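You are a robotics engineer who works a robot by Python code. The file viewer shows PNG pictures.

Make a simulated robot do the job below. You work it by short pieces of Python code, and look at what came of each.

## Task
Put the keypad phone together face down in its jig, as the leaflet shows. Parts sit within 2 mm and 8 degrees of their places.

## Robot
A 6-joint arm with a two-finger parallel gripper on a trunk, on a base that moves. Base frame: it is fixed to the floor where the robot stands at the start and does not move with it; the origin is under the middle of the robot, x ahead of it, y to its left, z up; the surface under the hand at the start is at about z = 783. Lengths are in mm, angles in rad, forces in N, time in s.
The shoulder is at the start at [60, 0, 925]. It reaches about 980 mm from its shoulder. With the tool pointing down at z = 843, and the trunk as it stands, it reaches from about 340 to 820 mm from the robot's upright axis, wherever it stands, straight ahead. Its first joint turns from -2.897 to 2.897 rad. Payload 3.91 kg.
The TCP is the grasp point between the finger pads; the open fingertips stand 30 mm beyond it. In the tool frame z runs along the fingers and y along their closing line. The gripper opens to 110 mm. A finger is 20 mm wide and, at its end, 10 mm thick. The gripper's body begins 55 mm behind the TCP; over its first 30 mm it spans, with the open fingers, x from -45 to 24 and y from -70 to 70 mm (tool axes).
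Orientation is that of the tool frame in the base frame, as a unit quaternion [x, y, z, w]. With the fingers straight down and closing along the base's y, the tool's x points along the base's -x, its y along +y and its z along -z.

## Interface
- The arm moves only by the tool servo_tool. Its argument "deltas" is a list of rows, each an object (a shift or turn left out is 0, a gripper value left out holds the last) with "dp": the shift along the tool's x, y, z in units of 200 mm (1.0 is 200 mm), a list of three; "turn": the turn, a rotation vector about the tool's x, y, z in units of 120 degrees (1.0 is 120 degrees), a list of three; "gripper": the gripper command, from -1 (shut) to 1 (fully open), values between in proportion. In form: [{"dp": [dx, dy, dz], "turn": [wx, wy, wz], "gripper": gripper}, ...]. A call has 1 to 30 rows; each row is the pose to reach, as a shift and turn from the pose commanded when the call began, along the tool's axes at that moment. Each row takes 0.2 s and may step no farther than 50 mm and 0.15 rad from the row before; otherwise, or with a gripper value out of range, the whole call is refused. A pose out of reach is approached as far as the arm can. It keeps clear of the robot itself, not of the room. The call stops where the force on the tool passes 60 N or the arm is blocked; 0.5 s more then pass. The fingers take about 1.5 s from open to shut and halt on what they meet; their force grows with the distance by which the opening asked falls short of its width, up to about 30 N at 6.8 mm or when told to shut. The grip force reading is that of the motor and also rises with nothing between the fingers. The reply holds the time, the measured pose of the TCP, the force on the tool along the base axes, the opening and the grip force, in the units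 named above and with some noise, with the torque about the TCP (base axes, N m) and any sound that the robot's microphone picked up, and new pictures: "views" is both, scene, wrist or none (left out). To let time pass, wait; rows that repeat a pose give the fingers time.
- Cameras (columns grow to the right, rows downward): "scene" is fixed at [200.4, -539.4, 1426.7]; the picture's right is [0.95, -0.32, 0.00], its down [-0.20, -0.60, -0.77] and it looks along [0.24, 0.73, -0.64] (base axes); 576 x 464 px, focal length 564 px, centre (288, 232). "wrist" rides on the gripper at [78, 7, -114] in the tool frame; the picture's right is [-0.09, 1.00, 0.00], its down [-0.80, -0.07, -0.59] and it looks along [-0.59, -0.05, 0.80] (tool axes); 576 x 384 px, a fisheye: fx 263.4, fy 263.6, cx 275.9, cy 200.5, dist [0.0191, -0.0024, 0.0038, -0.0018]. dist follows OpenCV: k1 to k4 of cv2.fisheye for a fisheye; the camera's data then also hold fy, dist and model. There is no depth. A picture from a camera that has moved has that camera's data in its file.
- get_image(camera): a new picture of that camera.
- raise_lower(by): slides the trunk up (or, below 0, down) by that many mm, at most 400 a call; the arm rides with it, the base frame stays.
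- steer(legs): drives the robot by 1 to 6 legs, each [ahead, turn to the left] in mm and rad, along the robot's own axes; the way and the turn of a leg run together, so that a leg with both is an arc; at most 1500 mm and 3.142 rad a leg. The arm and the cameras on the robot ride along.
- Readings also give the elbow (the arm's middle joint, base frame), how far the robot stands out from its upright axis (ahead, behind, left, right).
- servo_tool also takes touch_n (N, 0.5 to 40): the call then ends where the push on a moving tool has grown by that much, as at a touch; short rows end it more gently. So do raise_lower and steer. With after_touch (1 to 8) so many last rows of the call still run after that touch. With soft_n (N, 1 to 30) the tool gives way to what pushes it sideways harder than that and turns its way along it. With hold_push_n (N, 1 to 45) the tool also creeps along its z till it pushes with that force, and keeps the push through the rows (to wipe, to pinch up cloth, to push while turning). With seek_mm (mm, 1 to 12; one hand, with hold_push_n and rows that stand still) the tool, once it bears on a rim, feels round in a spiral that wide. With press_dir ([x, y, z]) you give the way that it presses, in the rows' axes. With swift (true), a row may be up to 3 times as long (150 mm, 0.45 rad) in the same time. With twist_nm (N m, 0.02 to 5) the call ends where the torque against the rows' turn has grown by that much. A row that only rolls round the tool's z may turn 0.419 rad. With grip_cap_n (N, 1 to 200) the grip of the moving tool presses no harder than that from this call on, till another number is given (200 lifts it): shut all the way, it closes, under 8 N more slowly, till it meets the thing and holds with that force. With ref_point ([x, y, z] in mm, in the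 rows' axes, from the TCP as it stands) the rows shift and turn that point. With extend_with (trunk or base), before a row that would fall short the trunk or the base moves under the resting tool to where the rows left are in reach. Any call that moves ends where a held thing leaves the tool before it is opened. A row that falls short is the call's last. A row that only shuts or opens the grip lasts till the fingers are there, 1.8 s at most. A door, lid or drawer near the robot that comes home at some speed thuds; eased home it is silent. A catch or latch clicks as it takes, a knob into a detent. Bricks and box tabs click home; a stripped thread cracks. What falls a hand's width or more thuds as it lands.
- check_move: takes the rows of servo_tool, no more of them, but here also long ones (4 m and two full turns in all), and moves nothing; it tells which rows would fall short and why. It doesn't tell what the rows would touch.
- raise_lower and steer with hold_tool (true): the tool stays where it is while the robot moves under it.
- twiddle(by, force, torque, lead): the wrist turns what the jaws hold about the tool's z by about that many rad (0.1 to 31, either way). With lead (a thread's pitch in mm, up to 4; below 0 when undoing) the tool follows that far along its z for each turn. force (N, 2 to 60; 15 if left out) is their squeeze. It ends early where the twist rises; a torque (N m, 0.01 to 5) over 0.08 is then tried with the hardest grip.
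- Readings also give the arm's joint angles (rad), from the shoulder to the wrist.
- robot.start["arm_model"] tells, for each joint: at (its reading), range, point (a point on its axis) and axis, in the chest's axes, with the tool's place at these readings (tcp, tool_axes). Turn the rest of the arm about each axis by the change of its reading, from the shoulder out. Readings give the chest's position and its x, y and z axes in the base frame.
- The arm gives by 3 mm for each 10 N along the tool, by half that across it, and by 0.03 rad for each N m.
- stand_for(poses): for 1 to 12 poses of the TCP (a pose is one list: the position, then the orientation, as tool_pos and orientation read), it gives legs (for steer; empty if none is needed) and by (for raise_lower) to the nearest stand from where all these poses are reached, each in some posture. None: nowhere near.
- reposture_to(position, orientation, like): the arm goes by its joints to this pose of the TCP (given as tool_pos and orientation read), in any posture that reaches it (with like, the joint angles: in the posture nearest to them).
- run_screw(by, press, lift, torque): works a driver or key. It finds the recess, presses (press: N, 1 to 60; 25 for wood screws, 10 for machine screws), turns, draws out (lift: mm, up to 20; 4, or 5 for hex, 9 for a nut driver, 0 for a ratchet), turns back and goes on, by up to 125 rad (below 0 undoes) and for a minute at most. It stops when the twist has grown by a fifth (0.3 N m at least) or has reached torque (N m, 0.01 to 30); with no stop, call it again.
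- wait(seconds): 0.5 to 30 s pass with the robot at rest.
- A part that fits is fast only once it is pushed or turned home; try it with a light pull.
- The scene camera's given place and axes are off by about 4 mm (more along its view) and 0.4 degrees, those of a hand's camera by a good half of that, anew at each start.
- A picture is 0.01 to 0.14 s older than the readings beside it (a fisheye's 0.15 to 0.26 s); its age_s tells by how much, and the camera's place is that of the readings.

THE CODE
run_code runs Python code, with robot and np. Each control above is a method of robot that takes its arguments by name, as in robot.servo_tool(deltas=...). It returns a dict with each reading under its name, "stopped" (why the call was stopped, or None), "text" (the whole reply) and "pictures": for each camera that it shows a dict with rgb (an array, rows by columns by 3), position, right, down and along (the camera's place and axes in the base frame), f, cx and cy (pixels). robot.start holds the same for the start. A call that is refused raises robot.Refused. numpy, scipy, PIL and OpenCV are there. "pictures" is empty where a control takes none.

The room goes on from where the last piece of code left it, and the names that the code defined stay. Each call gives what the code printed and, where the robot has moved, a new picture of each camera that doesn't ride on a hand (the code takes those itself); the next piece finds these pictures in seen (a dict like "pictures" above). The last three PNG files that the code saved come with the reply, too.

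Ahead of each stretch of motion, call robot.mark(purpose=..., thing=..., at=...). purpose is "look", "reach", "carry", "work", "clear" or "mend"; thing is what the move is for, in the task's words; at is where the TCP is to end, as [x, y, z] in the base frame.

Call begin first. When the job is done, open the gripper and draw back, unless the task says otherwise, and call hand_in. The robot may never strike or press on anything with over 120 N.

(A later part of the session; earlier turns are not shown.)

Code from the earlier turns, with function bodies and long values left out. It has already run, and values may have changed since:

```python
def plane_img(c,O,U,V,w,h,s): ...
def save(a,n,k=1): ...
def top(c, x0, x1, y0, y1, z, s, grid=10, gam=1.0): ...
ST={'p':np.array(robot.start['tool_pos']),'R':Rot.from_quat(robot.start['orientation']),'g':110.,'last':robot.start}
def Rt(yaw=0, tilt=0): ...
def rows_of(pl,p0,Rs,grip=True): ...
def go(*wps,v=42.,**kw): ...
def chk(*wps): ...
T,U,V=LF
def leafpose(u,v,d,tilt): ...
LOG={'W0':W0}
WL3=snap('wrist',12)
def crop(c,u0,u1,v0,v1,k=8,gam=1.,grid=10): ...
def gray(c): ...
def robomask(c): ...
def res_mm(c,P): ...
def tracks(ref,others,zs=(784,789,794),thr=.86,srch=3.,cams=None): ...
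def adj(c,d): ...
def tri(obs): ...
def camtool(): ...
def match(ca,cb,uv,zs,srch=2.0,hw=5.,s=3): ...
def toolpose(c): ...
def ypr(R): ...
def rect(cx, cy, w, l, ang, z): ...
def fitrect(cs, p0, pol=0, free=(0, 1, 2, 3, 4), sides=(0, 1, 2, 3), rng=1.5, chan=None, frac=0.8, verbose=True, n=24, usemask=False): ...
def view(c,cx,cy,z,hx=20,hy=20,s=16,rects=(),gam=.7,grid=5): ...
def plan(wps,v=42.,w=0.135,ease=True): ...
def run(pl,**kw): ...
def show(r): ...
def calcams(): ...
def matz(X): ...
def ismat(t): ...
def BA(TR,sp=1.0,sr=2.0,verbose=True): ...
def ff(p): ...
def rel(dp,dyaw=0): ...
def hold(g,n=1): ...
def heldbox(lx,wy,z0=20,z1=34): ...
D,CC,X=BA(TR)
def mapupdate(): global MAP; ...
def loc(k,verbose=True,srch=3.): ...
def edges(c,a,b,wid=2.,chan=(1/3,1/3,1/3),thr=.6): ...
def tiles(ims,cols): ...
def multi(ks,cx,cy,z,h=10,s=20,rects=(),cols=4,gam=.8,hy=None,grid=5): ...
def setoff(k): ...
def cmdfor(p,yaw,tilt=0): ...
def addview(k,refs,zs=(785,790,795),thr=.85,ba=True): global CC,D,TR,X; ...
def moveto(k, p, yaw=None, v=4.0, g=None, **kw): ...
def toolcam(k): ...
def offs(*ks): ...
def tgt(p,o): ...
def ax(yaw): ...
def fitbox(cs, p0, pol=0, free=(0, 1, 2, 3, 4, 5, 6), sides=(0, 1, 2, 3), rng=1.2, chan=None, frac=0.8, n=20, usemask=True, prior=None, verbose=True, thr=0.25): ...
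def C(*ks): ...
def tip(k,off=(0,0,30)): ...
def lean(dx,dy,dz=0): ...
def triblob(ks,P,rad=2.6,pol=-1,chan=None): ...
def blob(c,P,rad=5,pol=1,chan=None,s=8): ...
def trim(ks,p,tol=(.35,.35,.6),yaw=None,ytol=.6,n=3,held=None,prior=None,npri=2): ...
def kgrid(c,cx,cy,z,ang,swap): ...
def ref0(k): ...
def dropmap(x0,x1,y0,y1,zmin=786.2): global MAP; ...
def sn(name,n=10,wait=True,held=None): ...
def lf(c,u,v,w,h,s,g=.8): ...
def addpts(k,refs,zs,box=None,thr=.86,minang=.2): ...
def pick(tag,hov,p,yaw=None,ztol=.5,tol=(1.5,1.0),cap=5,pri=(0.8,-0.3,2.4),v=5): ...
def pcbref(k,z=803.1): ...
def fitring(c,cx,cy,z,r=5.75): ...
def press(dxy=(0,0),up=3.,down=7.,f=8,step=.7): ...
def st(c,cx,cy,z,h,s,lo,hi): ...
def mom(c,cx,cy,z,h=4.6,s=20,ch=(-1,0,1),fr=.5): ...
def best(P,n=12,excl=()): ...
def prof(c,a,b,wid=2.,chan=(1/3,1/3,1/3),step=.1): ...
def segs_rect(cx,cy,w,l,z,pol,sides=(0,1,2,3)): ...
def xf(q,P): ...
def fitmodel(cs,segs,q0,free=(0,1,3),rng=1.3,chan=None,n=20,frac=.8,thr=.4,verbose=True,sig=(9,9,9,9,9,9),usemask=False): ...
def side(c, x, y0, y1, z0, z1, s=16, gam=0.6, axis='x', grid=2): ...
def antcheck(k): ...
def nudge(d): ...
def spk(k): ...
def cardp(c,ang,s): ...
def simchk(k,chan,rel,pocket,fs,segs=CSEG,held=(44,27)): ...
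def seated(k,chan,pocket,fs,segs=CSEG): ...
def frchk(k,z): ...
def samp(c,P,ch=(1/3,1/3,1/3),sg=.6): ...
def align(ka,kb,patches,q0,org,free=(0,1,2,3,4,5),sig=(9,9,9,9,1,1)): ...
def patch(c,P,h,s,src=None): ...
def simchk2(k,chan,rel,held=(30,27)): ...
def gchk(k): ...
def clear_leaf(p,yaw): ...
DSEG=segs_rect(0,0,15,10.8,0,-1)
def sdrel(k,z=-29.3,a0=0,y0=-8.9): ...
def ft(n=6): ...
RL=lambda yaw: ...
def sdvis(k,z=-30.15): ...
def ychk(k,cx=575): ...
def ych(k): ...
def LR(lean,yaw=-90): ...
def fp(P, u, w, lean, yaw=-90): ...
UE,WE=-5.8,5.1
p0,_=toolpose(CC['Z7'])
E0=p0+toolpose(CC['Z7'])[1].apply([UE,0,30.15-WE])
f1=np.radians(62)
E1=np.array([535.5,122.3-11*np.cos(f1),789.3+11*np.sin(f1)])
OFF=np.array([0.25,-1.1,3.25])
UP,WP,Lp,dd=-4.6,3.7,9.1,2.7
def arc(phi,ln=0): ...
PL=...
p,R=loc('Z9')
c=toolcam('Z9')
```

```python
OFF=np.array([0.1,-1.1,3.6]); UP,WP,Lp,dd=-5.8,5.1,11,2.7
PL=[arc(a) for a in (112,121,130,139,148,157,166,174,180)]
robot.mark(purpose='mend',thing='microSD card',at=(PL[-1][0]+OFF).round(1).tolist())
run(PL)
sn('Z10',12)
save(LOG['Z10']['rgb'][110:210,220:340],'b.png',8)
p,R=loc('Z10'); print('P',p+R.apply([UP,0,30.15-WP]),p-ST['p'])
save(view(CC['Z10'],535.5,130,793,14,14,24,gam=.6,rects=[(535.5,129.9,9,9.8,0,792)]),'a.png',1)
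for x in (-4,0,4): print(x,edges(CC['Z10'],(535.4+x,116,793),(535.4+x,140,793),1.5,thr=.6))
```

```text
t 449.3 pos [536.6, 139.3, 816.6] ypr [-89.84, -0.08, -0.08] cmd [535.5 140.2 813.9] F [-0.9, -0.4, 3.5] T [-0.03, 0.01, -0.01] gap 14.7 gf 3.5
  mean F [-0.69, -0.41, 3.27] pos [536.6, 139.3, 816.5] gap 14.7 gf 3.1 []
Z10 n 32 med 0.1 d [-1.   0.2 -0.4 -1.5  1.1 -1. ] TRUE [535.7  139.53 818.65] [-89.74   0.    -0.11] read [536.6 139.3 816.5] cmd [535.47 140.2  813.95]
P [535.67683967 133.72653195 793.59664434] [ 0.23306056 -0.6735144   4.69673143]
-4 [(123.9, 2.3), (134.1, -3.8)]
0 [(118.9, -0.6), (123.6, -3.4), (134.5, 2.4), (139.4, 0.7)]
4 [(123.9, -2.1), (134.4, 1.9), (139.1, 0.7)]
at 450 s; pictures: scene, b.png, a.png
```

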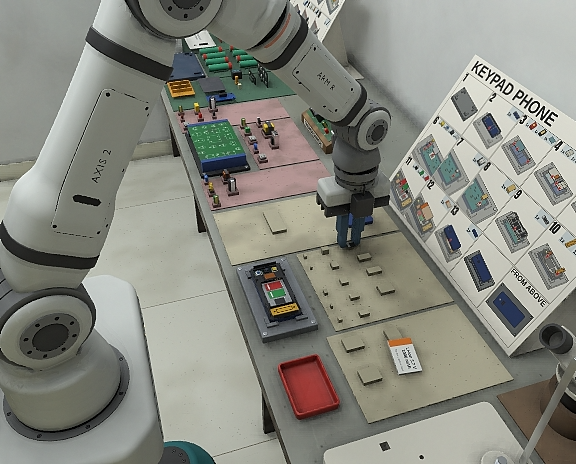

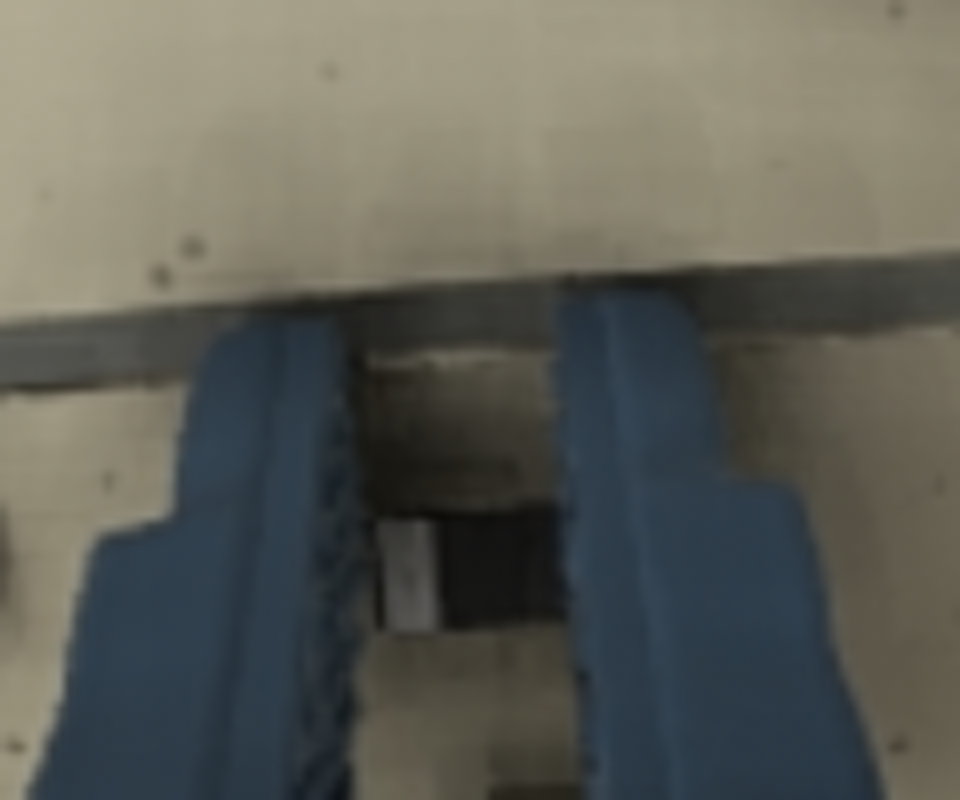

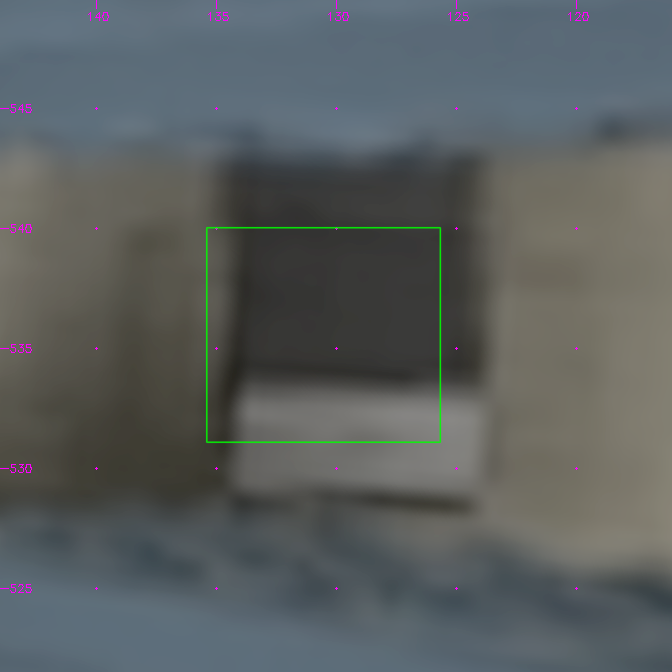

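```python
print(T,U,V)
save(LOG['Z6']['rgb'][0:100,400:520],'a.png',9)
save(lf(WL3,0,195,110,110,9),'b.png',1)
save(LOG['Y10']['rgb'][0:120,420:540],'c.png',8)
```

```text
[ 811.43315278  261.48620469 1041.31957948] [ 0.0004281  -0.99999991  0.        ] [-0.50740447 -0.00021722 -0.86170799]
at 450 s; pictures: a.png, b.png, c.png
```

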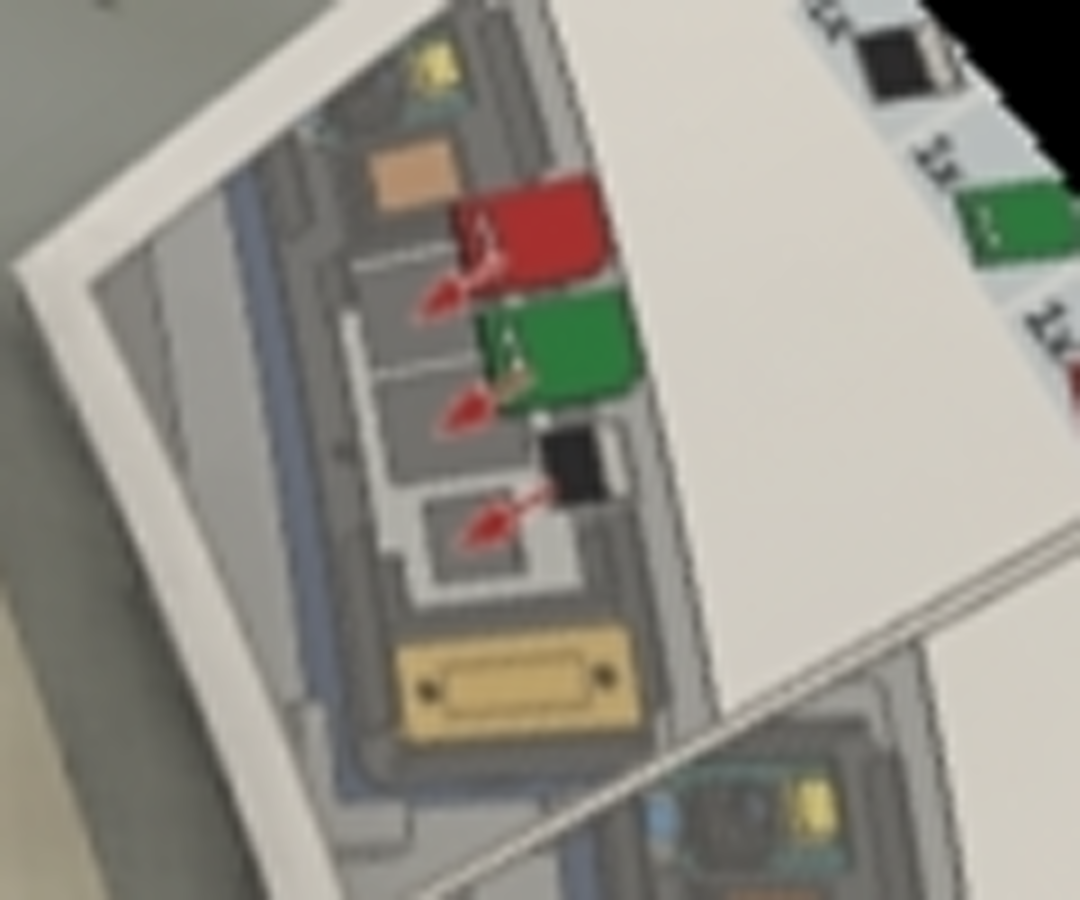

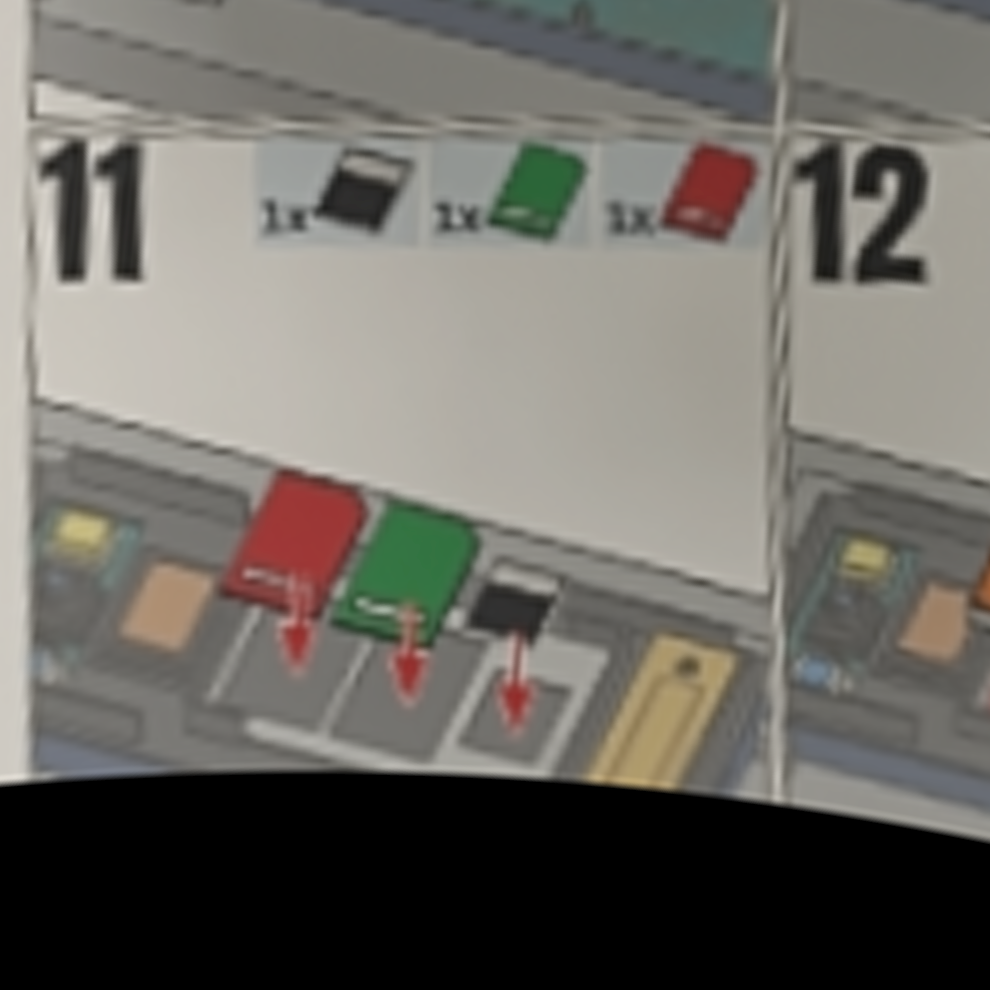

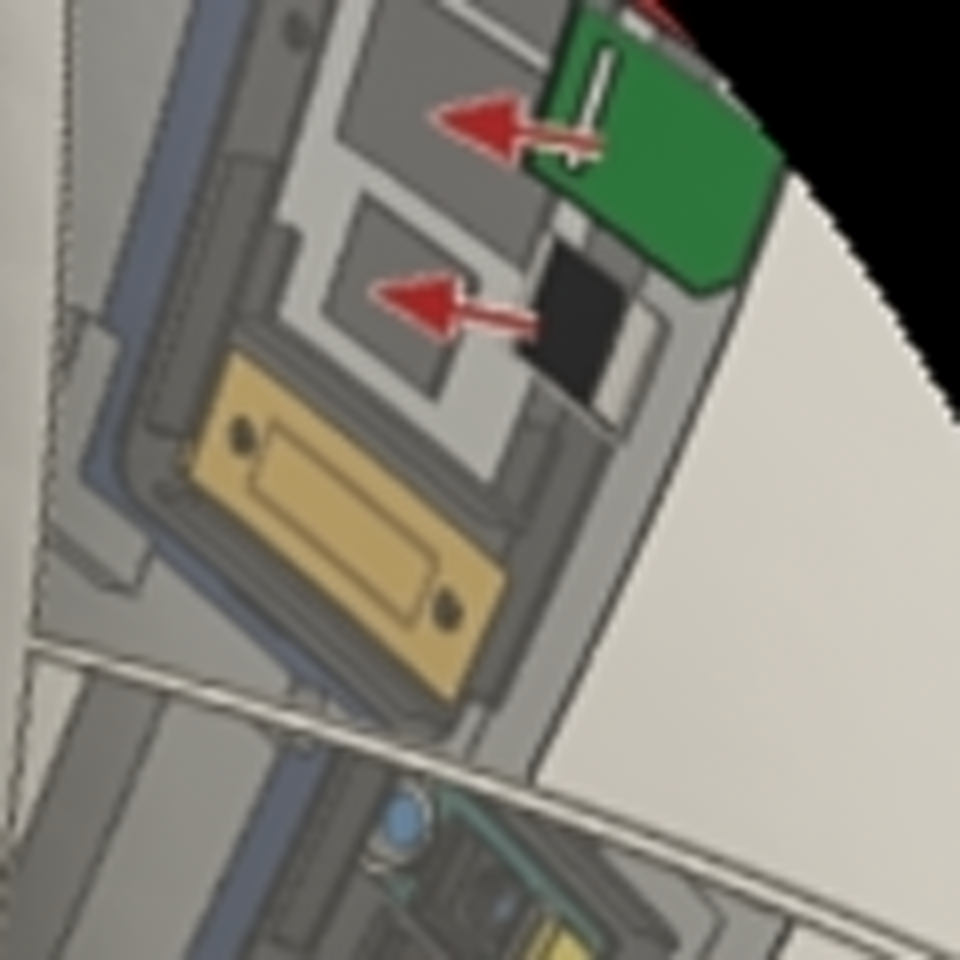

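```python
robot.mark(purpose='reach',thing='microSD card',at=[535.6,120.4,821.6])
run(hold(21),grip_cap_n=200)
OFF=np.array([0.25,-0.5,3.3])
go((np.array([535.6,120.4,821.6])-OFF,RL(-90.3),21,6))
sn('Z11',16)
p,R=loc('Z11'); print(p-ST['p'])
q=fitmodel([CC['Z11']],DSEG,(535.6,129.0,793,0,0,0),free=(0,1,3),verbose=2)
save(view(CC['Z11'],535.5,128,793,14,14,24,gam=.6,rects=[(*q[:2],15,11,q[3],793),(535.5,129.9,9,9.8,0,792)]),'a.png',1)
for x in (-4,0,4): print(x,edges(CC['Z11'],(535.4+x,116,793),(535.4+x,140,793),1.5,thr=.6))
for y in (125,129,133): print(y,edges(CC['Z11'],(524,y,793),(547,y,793),1.,thr=.8))
ks=best(np.array([375,35,807.]),14); print(ks)
```

```text
t 450.4 pos [537.3, 139.7, 813.7] ypr [-89.84, -0.08, -0.08] cmd [535.5 140.2 813.9] F [-1.1, -0.8, 0.2] T [0.01, 0.02, -0.05] gap 20.9 gf 0.1
   > mean force: [-0.31, -0.21, 1.61]
t 451.6 pos [537.1, 120.9, 820.0] ypr [-90.32, -0.0, -0.16] cmd [535.4 120.9 818.3] F [-0.7, 0.6, -0.3] T [0.0, -0.03, -0.02] gap 20.9 gf 0.1
  mean F [-0.33, 0.25, 0.15] pos [537.1, 121.1, 819.9] gap 20.9 gf 0.1 []
Z11 n 34 med 0.15 d [-0.2  0.4 -0.6 -1.3  1.1 -0.3] TRUE [536.05 120.52 821.85] [-90.21  -0.16  -0.03] read [537.1 121.1 819.9] cmd [535.35 120.9  818.3 ]
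[ 0.70157535 -0.38001295  3.55358395]
model [535.21, 129.15, 793.0, -1.78, 0.0, 0.0] [(0, 18, 0.02), (1, 20, 0.02), (2, 11, 0.21), (3, 20, 0.01)]
-4 [(119.5, -1.2), (123.8, 7.2), (127.8, 0.7), (129.6, 0.7), (131.1, -0.6), (133.9, -5.9), (135.1, 1.7), (138.1, 2.5)]
0 [(119.4, -1.0), (134.6, 5.1), (135.9, -2.3), (137.9, 4.7)]
4 [(123.6, -1.2), (134.4, 2.9), (138.1, 2.4)]
125 [(524.3, -1.0), (527.8, -1.0), (528.7, 6.9), (532.8, -6.5), (543.0, 1.2), (546.4, 1.3)]
129 [(524.8, 1.6), (527.7, -2.1), (528.6, 7.5), (533.1, -9.7), (542.6, 1.5)]
133 [(524.6, -0.9), (527.7, -3.2), (528.8, 9.4), (530.2, -0.9), (531.4, 1.3), (532.9, -7.8), (542.9, 3.2), (545.1, 0.8)]
['J2a', 'K2b', 'L2c', 'J1', 'N2a', 'L1', 'K1', 'N1', 'T2', 'C6', 'E2', 'T18', 'G7', 'M5']
at 452 s; pictures: scene, a.png
```

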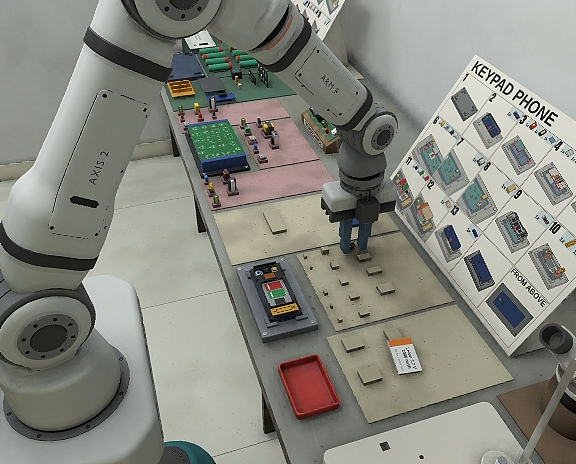

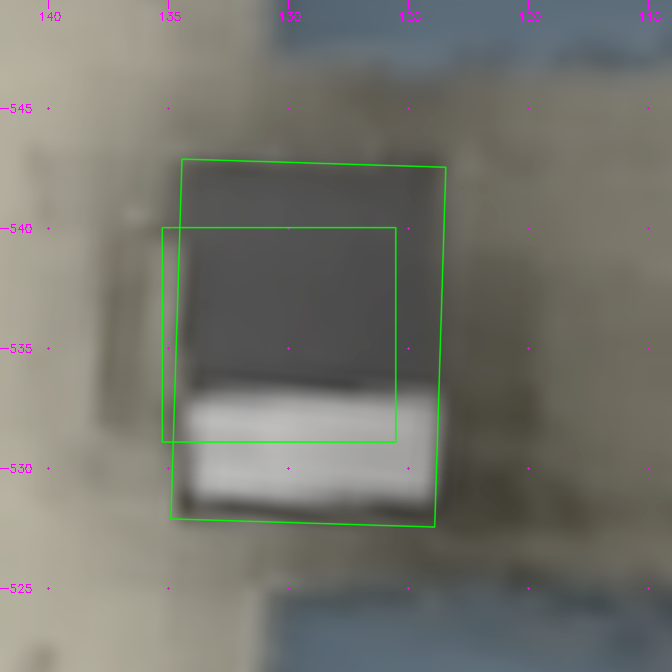

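```python
late=[k for k in CC if k in LOG and (k[0] in 'UV' or k in('T30','T31','T32'))]
for k in late: print(k,toolpose(CC[k])[0].round(1),ypr(toolpose(CC[k])[1]).round(0),res_mm(CC[k],np.array([375,35,807.])).round(2))
save(multi(['V9','V8','V4','V3','U10','U3'],375,40,806.6,h=30,s=10,rects=[(375.05,27.45,15.4,11.56,0,806.6),(375.05-12.5,36,10,20.6,0,806.6),(375.05+12.5,36,10,20.6,0,806.6)],cols=3,gam=.6),'a.png',1)
```

```text
T30 [374.4   5.4 840.2] [ 0.  0. -0.] 0.71
T31 [374.2  43.7 841.3] [ 0.  0. -0.] 0.72
U1 [490.9   7.3 829.6] [-91.   0.   0.] 0.94
U2a [491.1   7.4 820.7] [-91.   0.   0.] 0.94
T32 [491.1   7.5 821.2] [-91.  -0.   0.] 0.94
U2b [491.3   7.5 821.3] [-91.   0.   0.] 0.94
U3 [375.4  52.5 842.5] [-90.   0.   0.] 0.78
U4 [374.8  51.9 839. ] [-90.  -0.   0.] 0.77
U5 [375.2  52.9 836.8] [-90.   0.   0.] 0.77
U6 [375.5  52.9 843.3] [-90.   0.   0.] 0.79
U7 [374.2  52.4 842.1] [-90.   0.   0.] 0.78
U8 [375.1  53.3 840. ] [-90.   0.   0.] 0.78
U9 [375.1  52.8 836.8] [-90.  -0.   0.] 0.77
U10 [374.5  50.2 845.2] [-90.   0.   0.] 0.78
V1 [493.7 -20.6 830.2] [-87.   0.   0.] 0.85
V2a [494.2 -21.5 821.6] [-87.   0.   0.] 0.85
V2b [494.7 -21.3 821.2] [-87.  -0.   0.] 0.85
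V3 [375.1  45.  840. ] [-90.  -0.  -0.] 0.74
V4 [374.6  45.2 836.6] [-90.   0.   0.] 0.74
V5 [375.7  44.9 836.8] [-90.  -0.  -0.] 0.74
V6 [375.5  44.  837.7] [-90.  -0.  -0.] 0.73
V7 [374.6  44.8 837. ] [-90.  -0.  -0.] 0.74
V8 [374.7  44.8 836.9] [-90.  -0.  -0.] 0.73
V9 [375.   44.9 837.3] [-90.  -0.  -0.] 0.74
at 452 s; pictures: a.png
```

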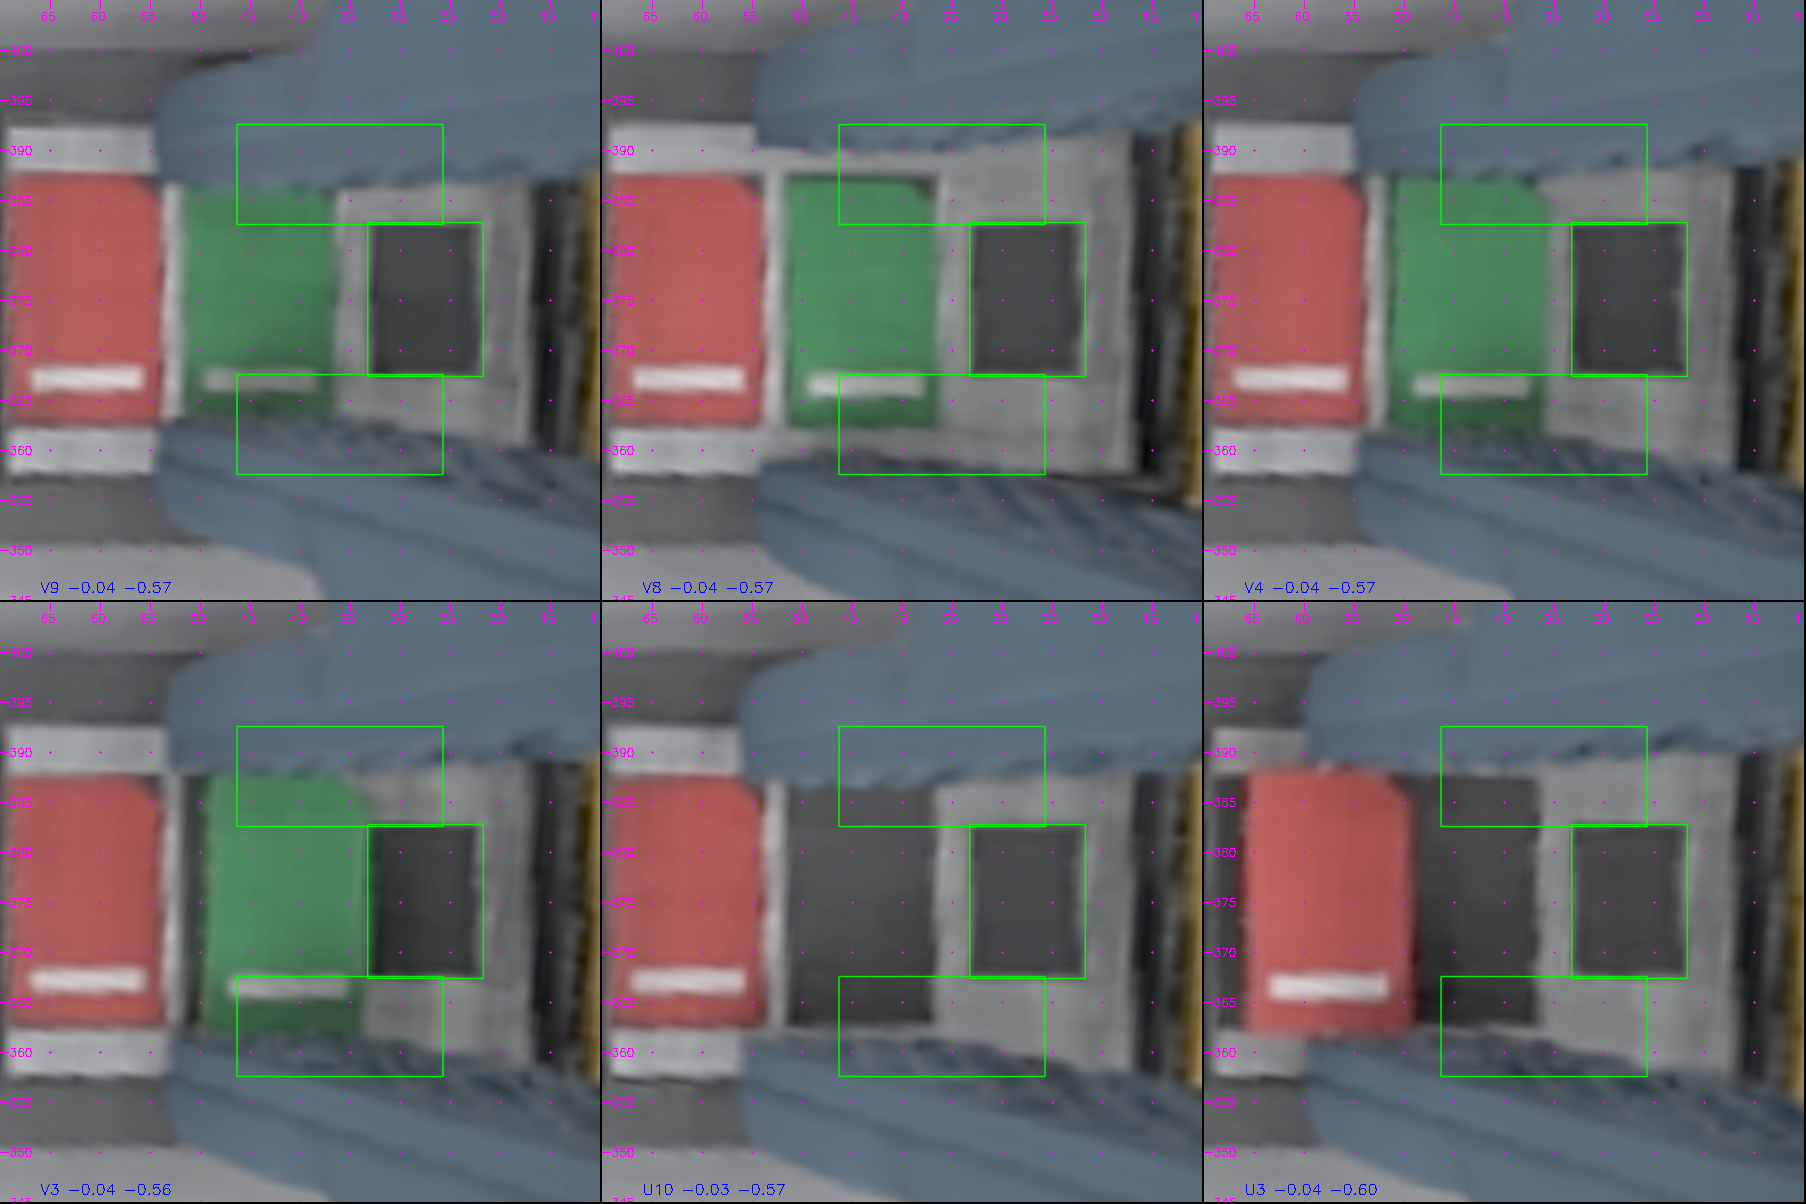

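```python
go((ST['p']+[-0.7,-0.1,-0.56],RL(-91.7),21,2))
sn('Z12',10); p,R=loc('Z12')
```

```text
t 452.7 pos [536.1, 120.5, 817.7] ypr [-91.62, -0.08, -0.24] cmd [534.6 120.8 817.7] F [-0.4, 0.0, -0.1] T [0.02, -0.01, 0.0] gap 20.9 gf 0.0
  mean F [0.09, 0.09, 0.46] pos [536.0, 120.6, 817.7] gap 20.9 gf 0.0 []
Z12 n 39 med 0.14 d [ 0.3  0.   0.1 -0.9  1.8 -1.3] TRUE [535.58 120.29 821.18] [-91.52  -0.1   -0.09] read [536.  120.6 817.7] cmd [534.65 120.8  817.74]
at 453 s; pictures: scene
```

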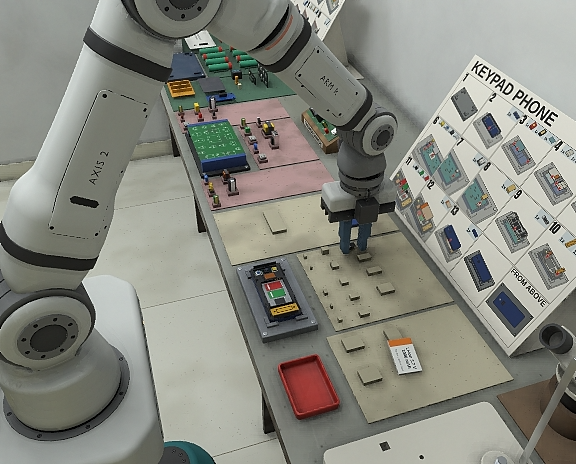

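```python
run(hold(11.5),grip_cap_n=3)
sn('Z13',16); p,R=loc('Z13')
c=toolcam('Z13'); zt=793-p[2]; print(zt)
q=fitmodel([c],DSEG,(0,8.7,zt,0,0,0),free=(0,1,3),verbose=2)
save(view(c,0,6,zt,14,14,24,gam=.6,rects=[(*q[:2],15,11,q[3],zt)]),'a.png',1)
for x in (-5,-3.5,0,4): print(x,edges(c,(x,-1,zt),(x,19,zt),1.,thr=.8))
for y in (5,9,12.5): print(y,edges(c,(-11,y,zt),(11,y,zt),1.,thr=.8))
```

```text
t 454.4 pos [535.9, 120.7, 817.9] ypr [-91.62, -0.08, -0.24] cmd [534.6 120.8 817.7] F [-0.2, 0.2, 0.2] T [-0.04, -0.02, 0.02] gap 14.3 gf 8.6
   > mean force: [-0.12, 0.17, 0.3]
  mean F [0.2, 0.16, 0.41] pos [535.9, 120.7, 817.9] gap 14.3 gf 2.8 []
Z13 n 33 med 0.13 d [ 0.4  0.1  0.2 -0.6  1.5 -0.9] TRUE [535.58 120.39 821.43] [-91.55  -0.09  -0.14] read [535.9 120.7 817.9] cmd [534.65 120.8  817.74]
-28.425858818832353
model [-0.32, 9.15, -28.43, -3.04, 0.0, 0.0] [(0, 20, 0.12), (1, 19, 0.21), (2, 4, 0.1), (3, 20, 0.1)]
-5 [(-0.6, -1.1), (3.6, 4.7), (8.4, 2.5), (14.0, -6.2), (15.2, 1.6), (18.0, 1.4)]
-3.5 [(-0.6, -1.1), (3.5, 4.0), (7.6, 1.4), (14.0, -7.5), (15.2, 1.0), (17.7, 3.4)]
0 [(-0.4, -1.4), (14.3, 4.4), (15.7, -1.3), (17.5, 5.3)]
4 [(14.6, 2.5), (17.2, 2.6)]
5 [(-9.3, -1.4), (-8.1, -1.6), (-6.3, 4.4), (-4.3, 1.0), (-2.6, -6.1), (6.9, 2.7)]
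9 [(-7.7, -2.1), (-6.8, 7.3), (-2.5, -7.0), (7.2, 1.8)]
12.5 [(-7.9, -4.9), (-6.8, 6.6), (-2.6, -10.2), (7.3, 2.3)]
at 455 s; pictures: scene, a.png
```

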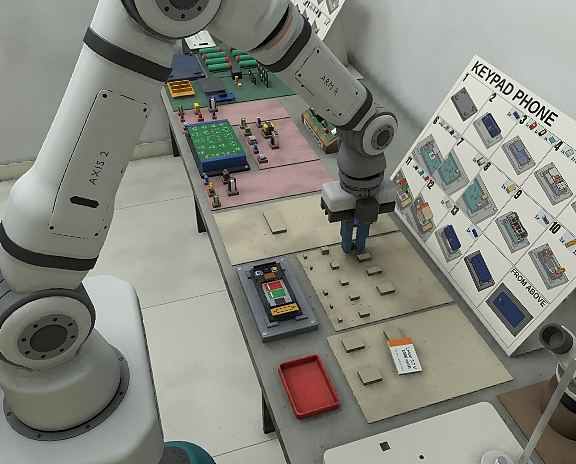

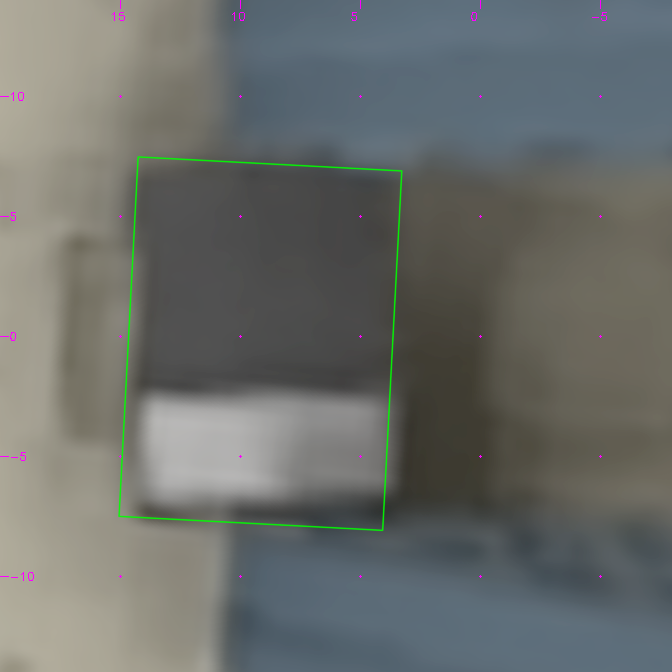

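```python
OFF=np.array([0.6,-0.4,2.9])
pH=np.array([374.8,36.2,843.0])
print(robot.check_move(deltas=rows_of([(np.array([455,78,850.]),Rt(0),11.5),(pH-OFF,Rt(90),11.5)],ST['p'],ST['R']))['text'][:300])
robot.mark(purpose='carry',thing='microSD card',at=[374.8,36.2,837])
p0=ST['p'].copy()
go((p0+[0,0,4],None,None,2.5),(p0+[-2,-1,18],Rt(-78),None,9),(np.array([455,78,852.]),Rt(0),None,14),(pH-OFF+[3,1.5,7],Rt(80),None,14),(pH-OFF,Rt(90),None,4))
sn('Z14',16)
save(LOG['Z14']['rgb'],'b.png',2)
p,R=loc('Z14'); print(p-ST['p'])
save(view(CC['Z14'],375,32,806.6,20,22,18,gam=.6,rects=[(375.05,27.45,15.4,11.56,0,806.6)]),'a.png',1)
c=toolcam('Z14')
for x in (-5,-3.5,0,4): print(x,edges(c,(x,-1,zt),(x,19,zt),1.,thr=.8))
for y in (5,9,12.5): print(y,edges(c,(-11,y,zt),(11,y,zt),1.,thr=.8))
```

```text
would fall short: row 2 (row 2: joint 6 at its end (1 is at the shoulder); short by 35.0 mm and 1.815 rad; another posture of the arm reaches the last pose; with extend_with the robot looks for a place from which the rows are in reach)
t 460.9 pos [374.4, 35.5, 841.7] ypr [90.32, -0.24, 0.08] cmd [374.2  36.6 840.1] F [0.2, 0.5, 1.0] T [-0.01, -0.01, 0.0] gap 14.7 gf 3.7
  mean F [0.1, -0.15, 0.52] pos [374.5, 35.4, 841.8] gap 14.7 gf 3.5 []
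Z14 n 32 med 0.22 d [ 1.3 -0.5 -0.9  0.2  0.4 -3.1] TRUE [375.11  35.53 844.01] [90.16 -0.16  0.11] read [374.5  35.4 841.8] cmd [374.2  36.6 840.1]
[ 0.91115536 -1.07002027  3.91351191]
-5 [(3.7, 2.5), (14.1, -7.5), (18.0, 4.7)]
-3.5 [(4.1, 1.8), (14.0, -6.9), (18.0, 3.9)]
0 [(3.7, -2.3), (18.1, 3.9)]
4 [(3.5, -4.1), (14.8, -0.9), (17.9, 3.1)]
5 [(-8.1, 2.3), (-6.3, 5.2), (-2.6, -5.9), (7.1, 1.7)]
9 [(-8.3, 7.6), (-7.6, -6.8), (-6.4, 5.6), (-2.4, -5.6), (7.2, 1.5)]
12.5 [(-7.9, -3.4), (-6.7, 5.8), (-2.6, -8.1), (7.5, 2.5)]
at 461 s; pictures: scene, b.png, a.png
```

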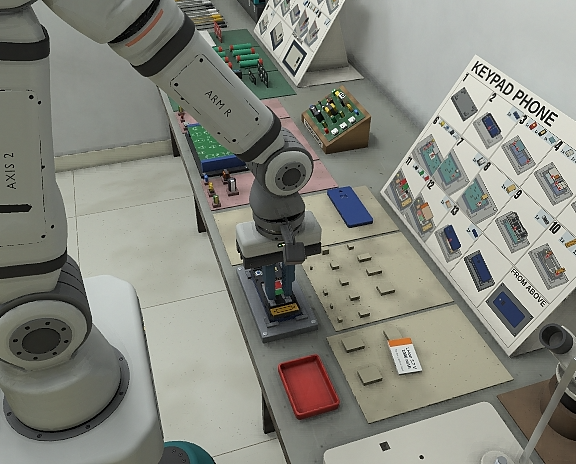

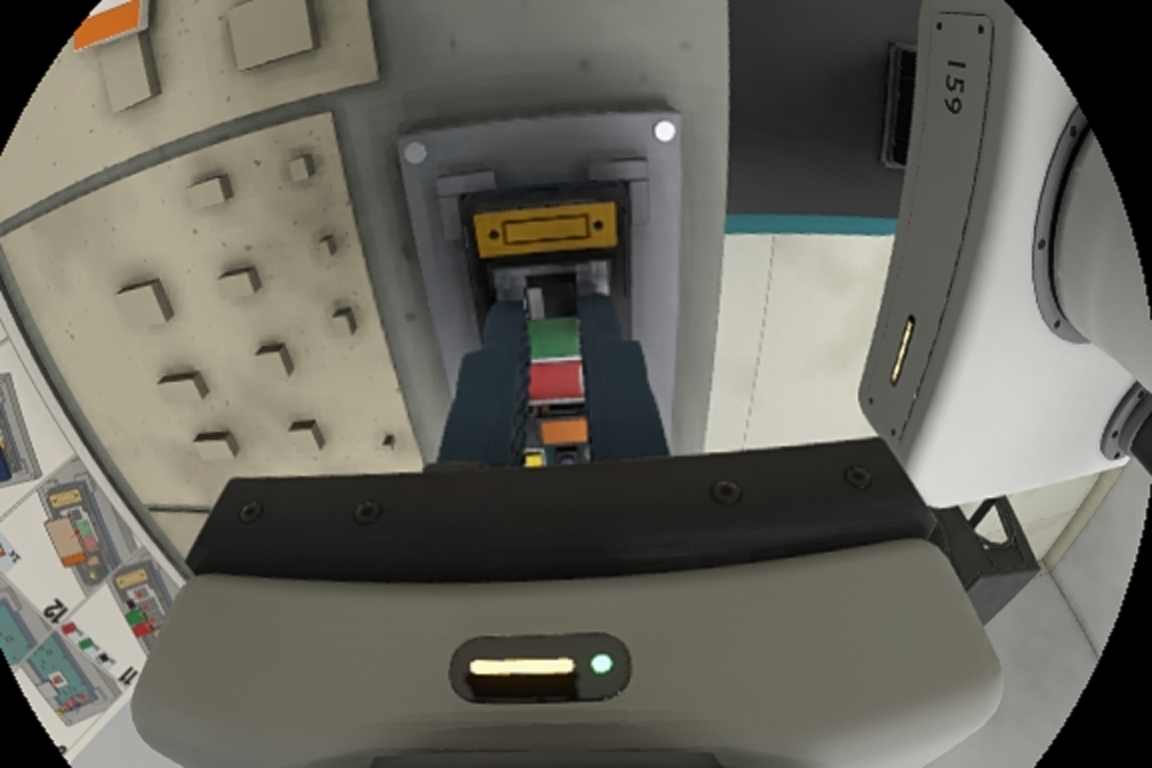

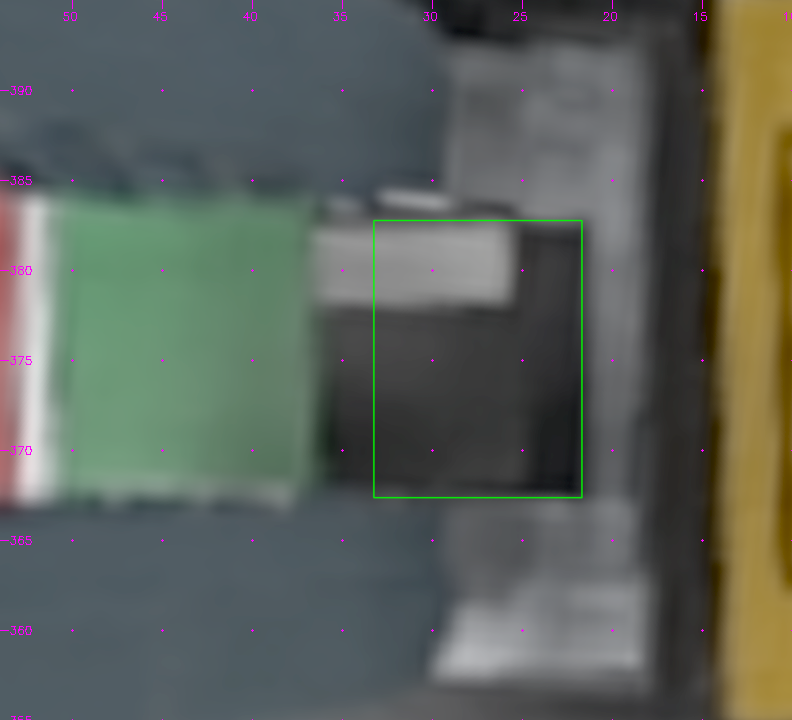

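```python
def pk(k):
    c=CC[k]
    print('xedges',[edges(c,(362,y,806.6),(388,y,806.6),.5,thr=.8) for y in (22.5,23.3)])
    print('yedge',[edges(c,(x,15,806.6),(x,27,806.6),1.5,thr=.8) for x in (370,375,380)])
    print('simy',edges(c,(375,34,806.6),(375,58,806.6),2,chan=(0,0,1),thr=1.5))
pk('Z14')
for k in('V8','U10'): print(k); pk(k)
```

```text
xedges [[(362.5, -1.7), (367.3, -5.6), (382.7, 5.2), (384.6, -0.9), (386.3, -1.1), (387.5, 0.8)], [(362.6, -1.3), (366.1, 1.3), (367.4, -6.1), (382.7, 5.6), (386.4, -1.3)]]
yedge [[(17.7, 1.2), (19.0, 2.1), (21.3, -2.6), (24.7, 1.1)], [(18.4, 3.0), (21.2, -3.6)], [(18.2, 3.7), (21.4, -4.1), (25.6, 7.1)]]
simy [(36.6, 2.3), (51.5, 9.8), (52.6, -7.4)]
V8
xedges [[(366.9, -2.1), (371.0, -1.0), (377.3, 0.9), (378.7, -1.0), (382.7, 3.3)], [(362.3, 0.9), (367.0, -3.8), (382.7, 4.9)]]
yedge [[(17.1, 3.8), (21.1, 1.4), (22.1, -4.0)], [(17.5, 4.1), (18.5, -1.0), (21.8, -3.2)], [(17.2, 5.2), (18.1, -0.9), (21.2, 1.5), (22.2, -3.9)]]
simy [(36.3, -4.9), (52.1, 5.6), (53.7, -8.3)]
U10
xedges [[(367.3, -3.0), (382.8, 3.3), (387.5, -2.6)], [(367.4, -3.7), (382.8, 4.1), (387.5, -2.7)]]
yedge [[(17.3, 5.0), (21.7, -3.7)], [(16.9, 4.2), (21.2, 0.9), (22.2, -3.4)], [(17.3, 2.6), (20.7, 1.6), (21.8, -3.6)]]
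simy [(36.7, -5.4), (51.7, 6.1), (53.7, -5.9)]
at 461 s; pictures: none, as the robot has not moved
```

```python
go((ST['p']+[-0.3,0.45,-5.0],RL(90),None,2.5))
def sdchk(k):
    p,R=loc(k); print('off',p-ST['p']); c=CC[k]; z=p[2]+zt
    for y in (24,27,30): print('x',y,edges(c,(364,y,z),(386,y,z),1.,thr=.8))
    for x in (370,374,380.2): print('y',x,edges(c,(x,16,z),(x,38,z),1.2,thr=.8))
    print('card',(p+R.apply([8.83,-0.25,-zt])).round(2))
    save(view(c,375,29,806.6,16,18,24,gam=.6,rects=[(375.05,27.1,15.4,11.56,0,806.6)]),'a.png',1)
sn('Z15',16); sdchk('Z15'); pk('Z15')
```

```text
t 462.5 pos [374.8, 35.5, 837.3] ypr [89.84, -0.16, 0.16] cmd [373.9  37.1 835.1] F [-0.1, -0.6, 0.0] T [0.01, 0.0, -0.02] gap 14.7 gf 4.4
  mean F [-0.11, 0.14, -0.14] pos [375.0, 35.5, 837.0] gap 14.7 gf 4.0 []
Z15 n 34 med 0.18 d [ 0.5 -0.   0.7  0.6 -1.1 -1.2] TRUE [374.97  35.72 839.21] [90.15 -0.14  0.1 ] read [375.   35.5 837. ] cmd [373.9   37.05 835.1 ]
off [ 1.0678334  -1.32753591  4.11470891]
x 24 [(377.6, 8.0), (381.7, -6.5)]
x 27 [(377.3, 5.8), (379.7, 0.9), (381.5, -5.6), (382.6, 2.8), (383.3, -3.5)]
x 30 [(366.9, -1.1), (377.5, 6.8), (379.9, 1.0), (381.2, -5.0), (383.0, -3.3)]
y 370 [(16.3, 1.5), (18.0, 1.3), (19.3, -5.0), (21.1, 1.2), (32.2, 7.7), (33.1, -7.0)]
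y 374 [(16.1, 1.5), (18.0, 1.4), (19.5, -3.4), (21.3, 1.3), (32.0, 9.0), (33.4, -8.6), (34.9, 0.9)]
y 380.2 [(16.8, 2.5), (19.2, -4.3), (21.7, 7.8), (25.5, -0.8), (32.2, 4.5), (33.1, -5.5)]
card [375.19  26.96 810.77]
xedges [[(367.3, -2.8), (382.9, 3.0), (387.1, -1.1)], [(367.4, -2.1), (368.1, 0.8), (377.7, 1.8), (382.3, -1.3), (383.0, 1.8), (387.1, -0.9)]]
yedge [[(17.7, 1.9), (19.8, 1.3), (21.1, -4.9), (23.0, 1.1)], [(17.5, 3.2), (19.9, 1.4), (21.3, -3.4), (23.2, 1.3)], [(18.5, 2.1), (21.0, -4.2), (23.6, 8.0)]]
simy [(34.3, 7.6), (35.6, -9.3), (51.1, 6.8), (52.7, -9.1)]
at 463 s; pictures: scene, a.png
```

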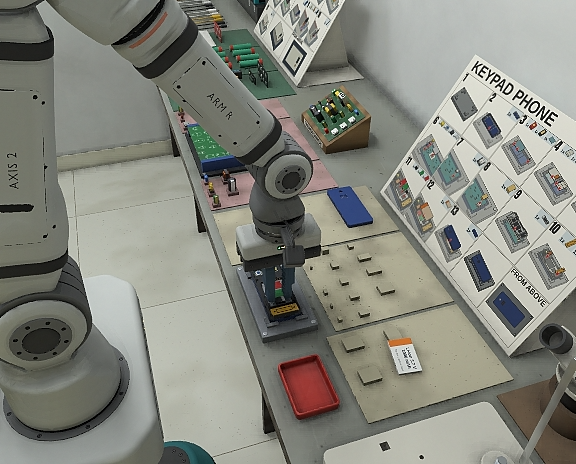

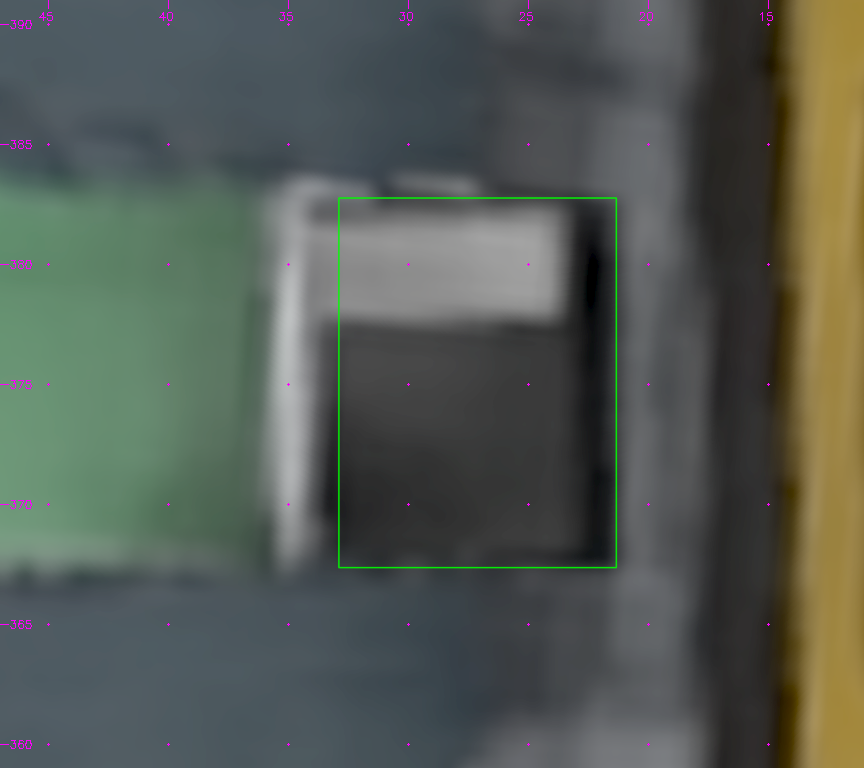

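```python
go((ST['p']+[0,0.1,-2.3],None,None,1.2))
sn('Z16',16); sdchk('Z16'); pk('Z16')
```

```text
t 463.6 pos [374.4, 35.6, 834.2] ypr [90.0, -0.16, 0.16] cmd [373.9  37.2 832.8] F [-0.7, 0.4, 1.0] T [0.0, -0.01, 0.03] gap 14.7 gf 4.3
  mean F [-0.5, -0.07, 0.68] pos [374.6, 35.6, 834.2] gap 14.7 gf 3.8 []
Z16 n 34 med 0.17 d [ 0.2  0.1 -0.   2.3  0.2 -3. ] TRUE [373.83  36.15 836.86] [90.12 -0.2   0.1 ] read [374.6  35.6 834.2] cmd [373.9   37.15 832.8 ]
off [-0.07228466 -1.00025186  4.06187667]
x 24 [(366.5, -1.1), (376.4, 7.8), (380.7, -6.4), (382.4, 3.0)]
x 27 [(365.5, 0.8), (366.7, -1.8), (376.2, 5.3), (380.7, -6.3), (382.1, 1.4)]
x 30 [(366.8, -2.0), (376.3, 6.8), (378.8, 0.9), (380.3, -5.2), (381.8, 1.1)]
y 370 [(16.7, 2.6), (18.3, 1.5), (20.3, -4.9), (32.7, 7.7), (34.2, -5.2), (37.5, 0.9)]
y 374 [(18.0, 3.0), (20.2, -4.1), (22.0, 1.0), (32.5, 7.9), (34.5, -7.4), (36.0, 1.1)]
y 380.2 [(17.5, 3.1), (20.6, -4.2), (22.1, 4.9), (32.6, 6.1), (34.6, -5.3)]
card [374.05  27.42 808.41]
xedges [[(365.2, 1.6), (366.5, -2.1), (376.5, 1.0), (381.0, -1.4), (382.7, 3.0), (386.3, -1.3)], [(365.2, 1.5), (366.5, -1.8), (376.4, 4.7), (381.1, -4.4), (382.7, 2.6), (386.4, -1.0)]]
yedge [[(17.4, 2.6), (19.1, 1.6), (21.1, -4.9)], [(18.7, 3.0), (21.1, -3.8), (23.0, 1.4)], [(18.3, 3.0), (21.4, -4.2), (22.9, 5.5)]]
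simy [(34.1, 3.8), (35.4, -8.4), (51.4, 10.2), (52.6, -7.1)]
at 464 s; pictures: scene, a.png
```

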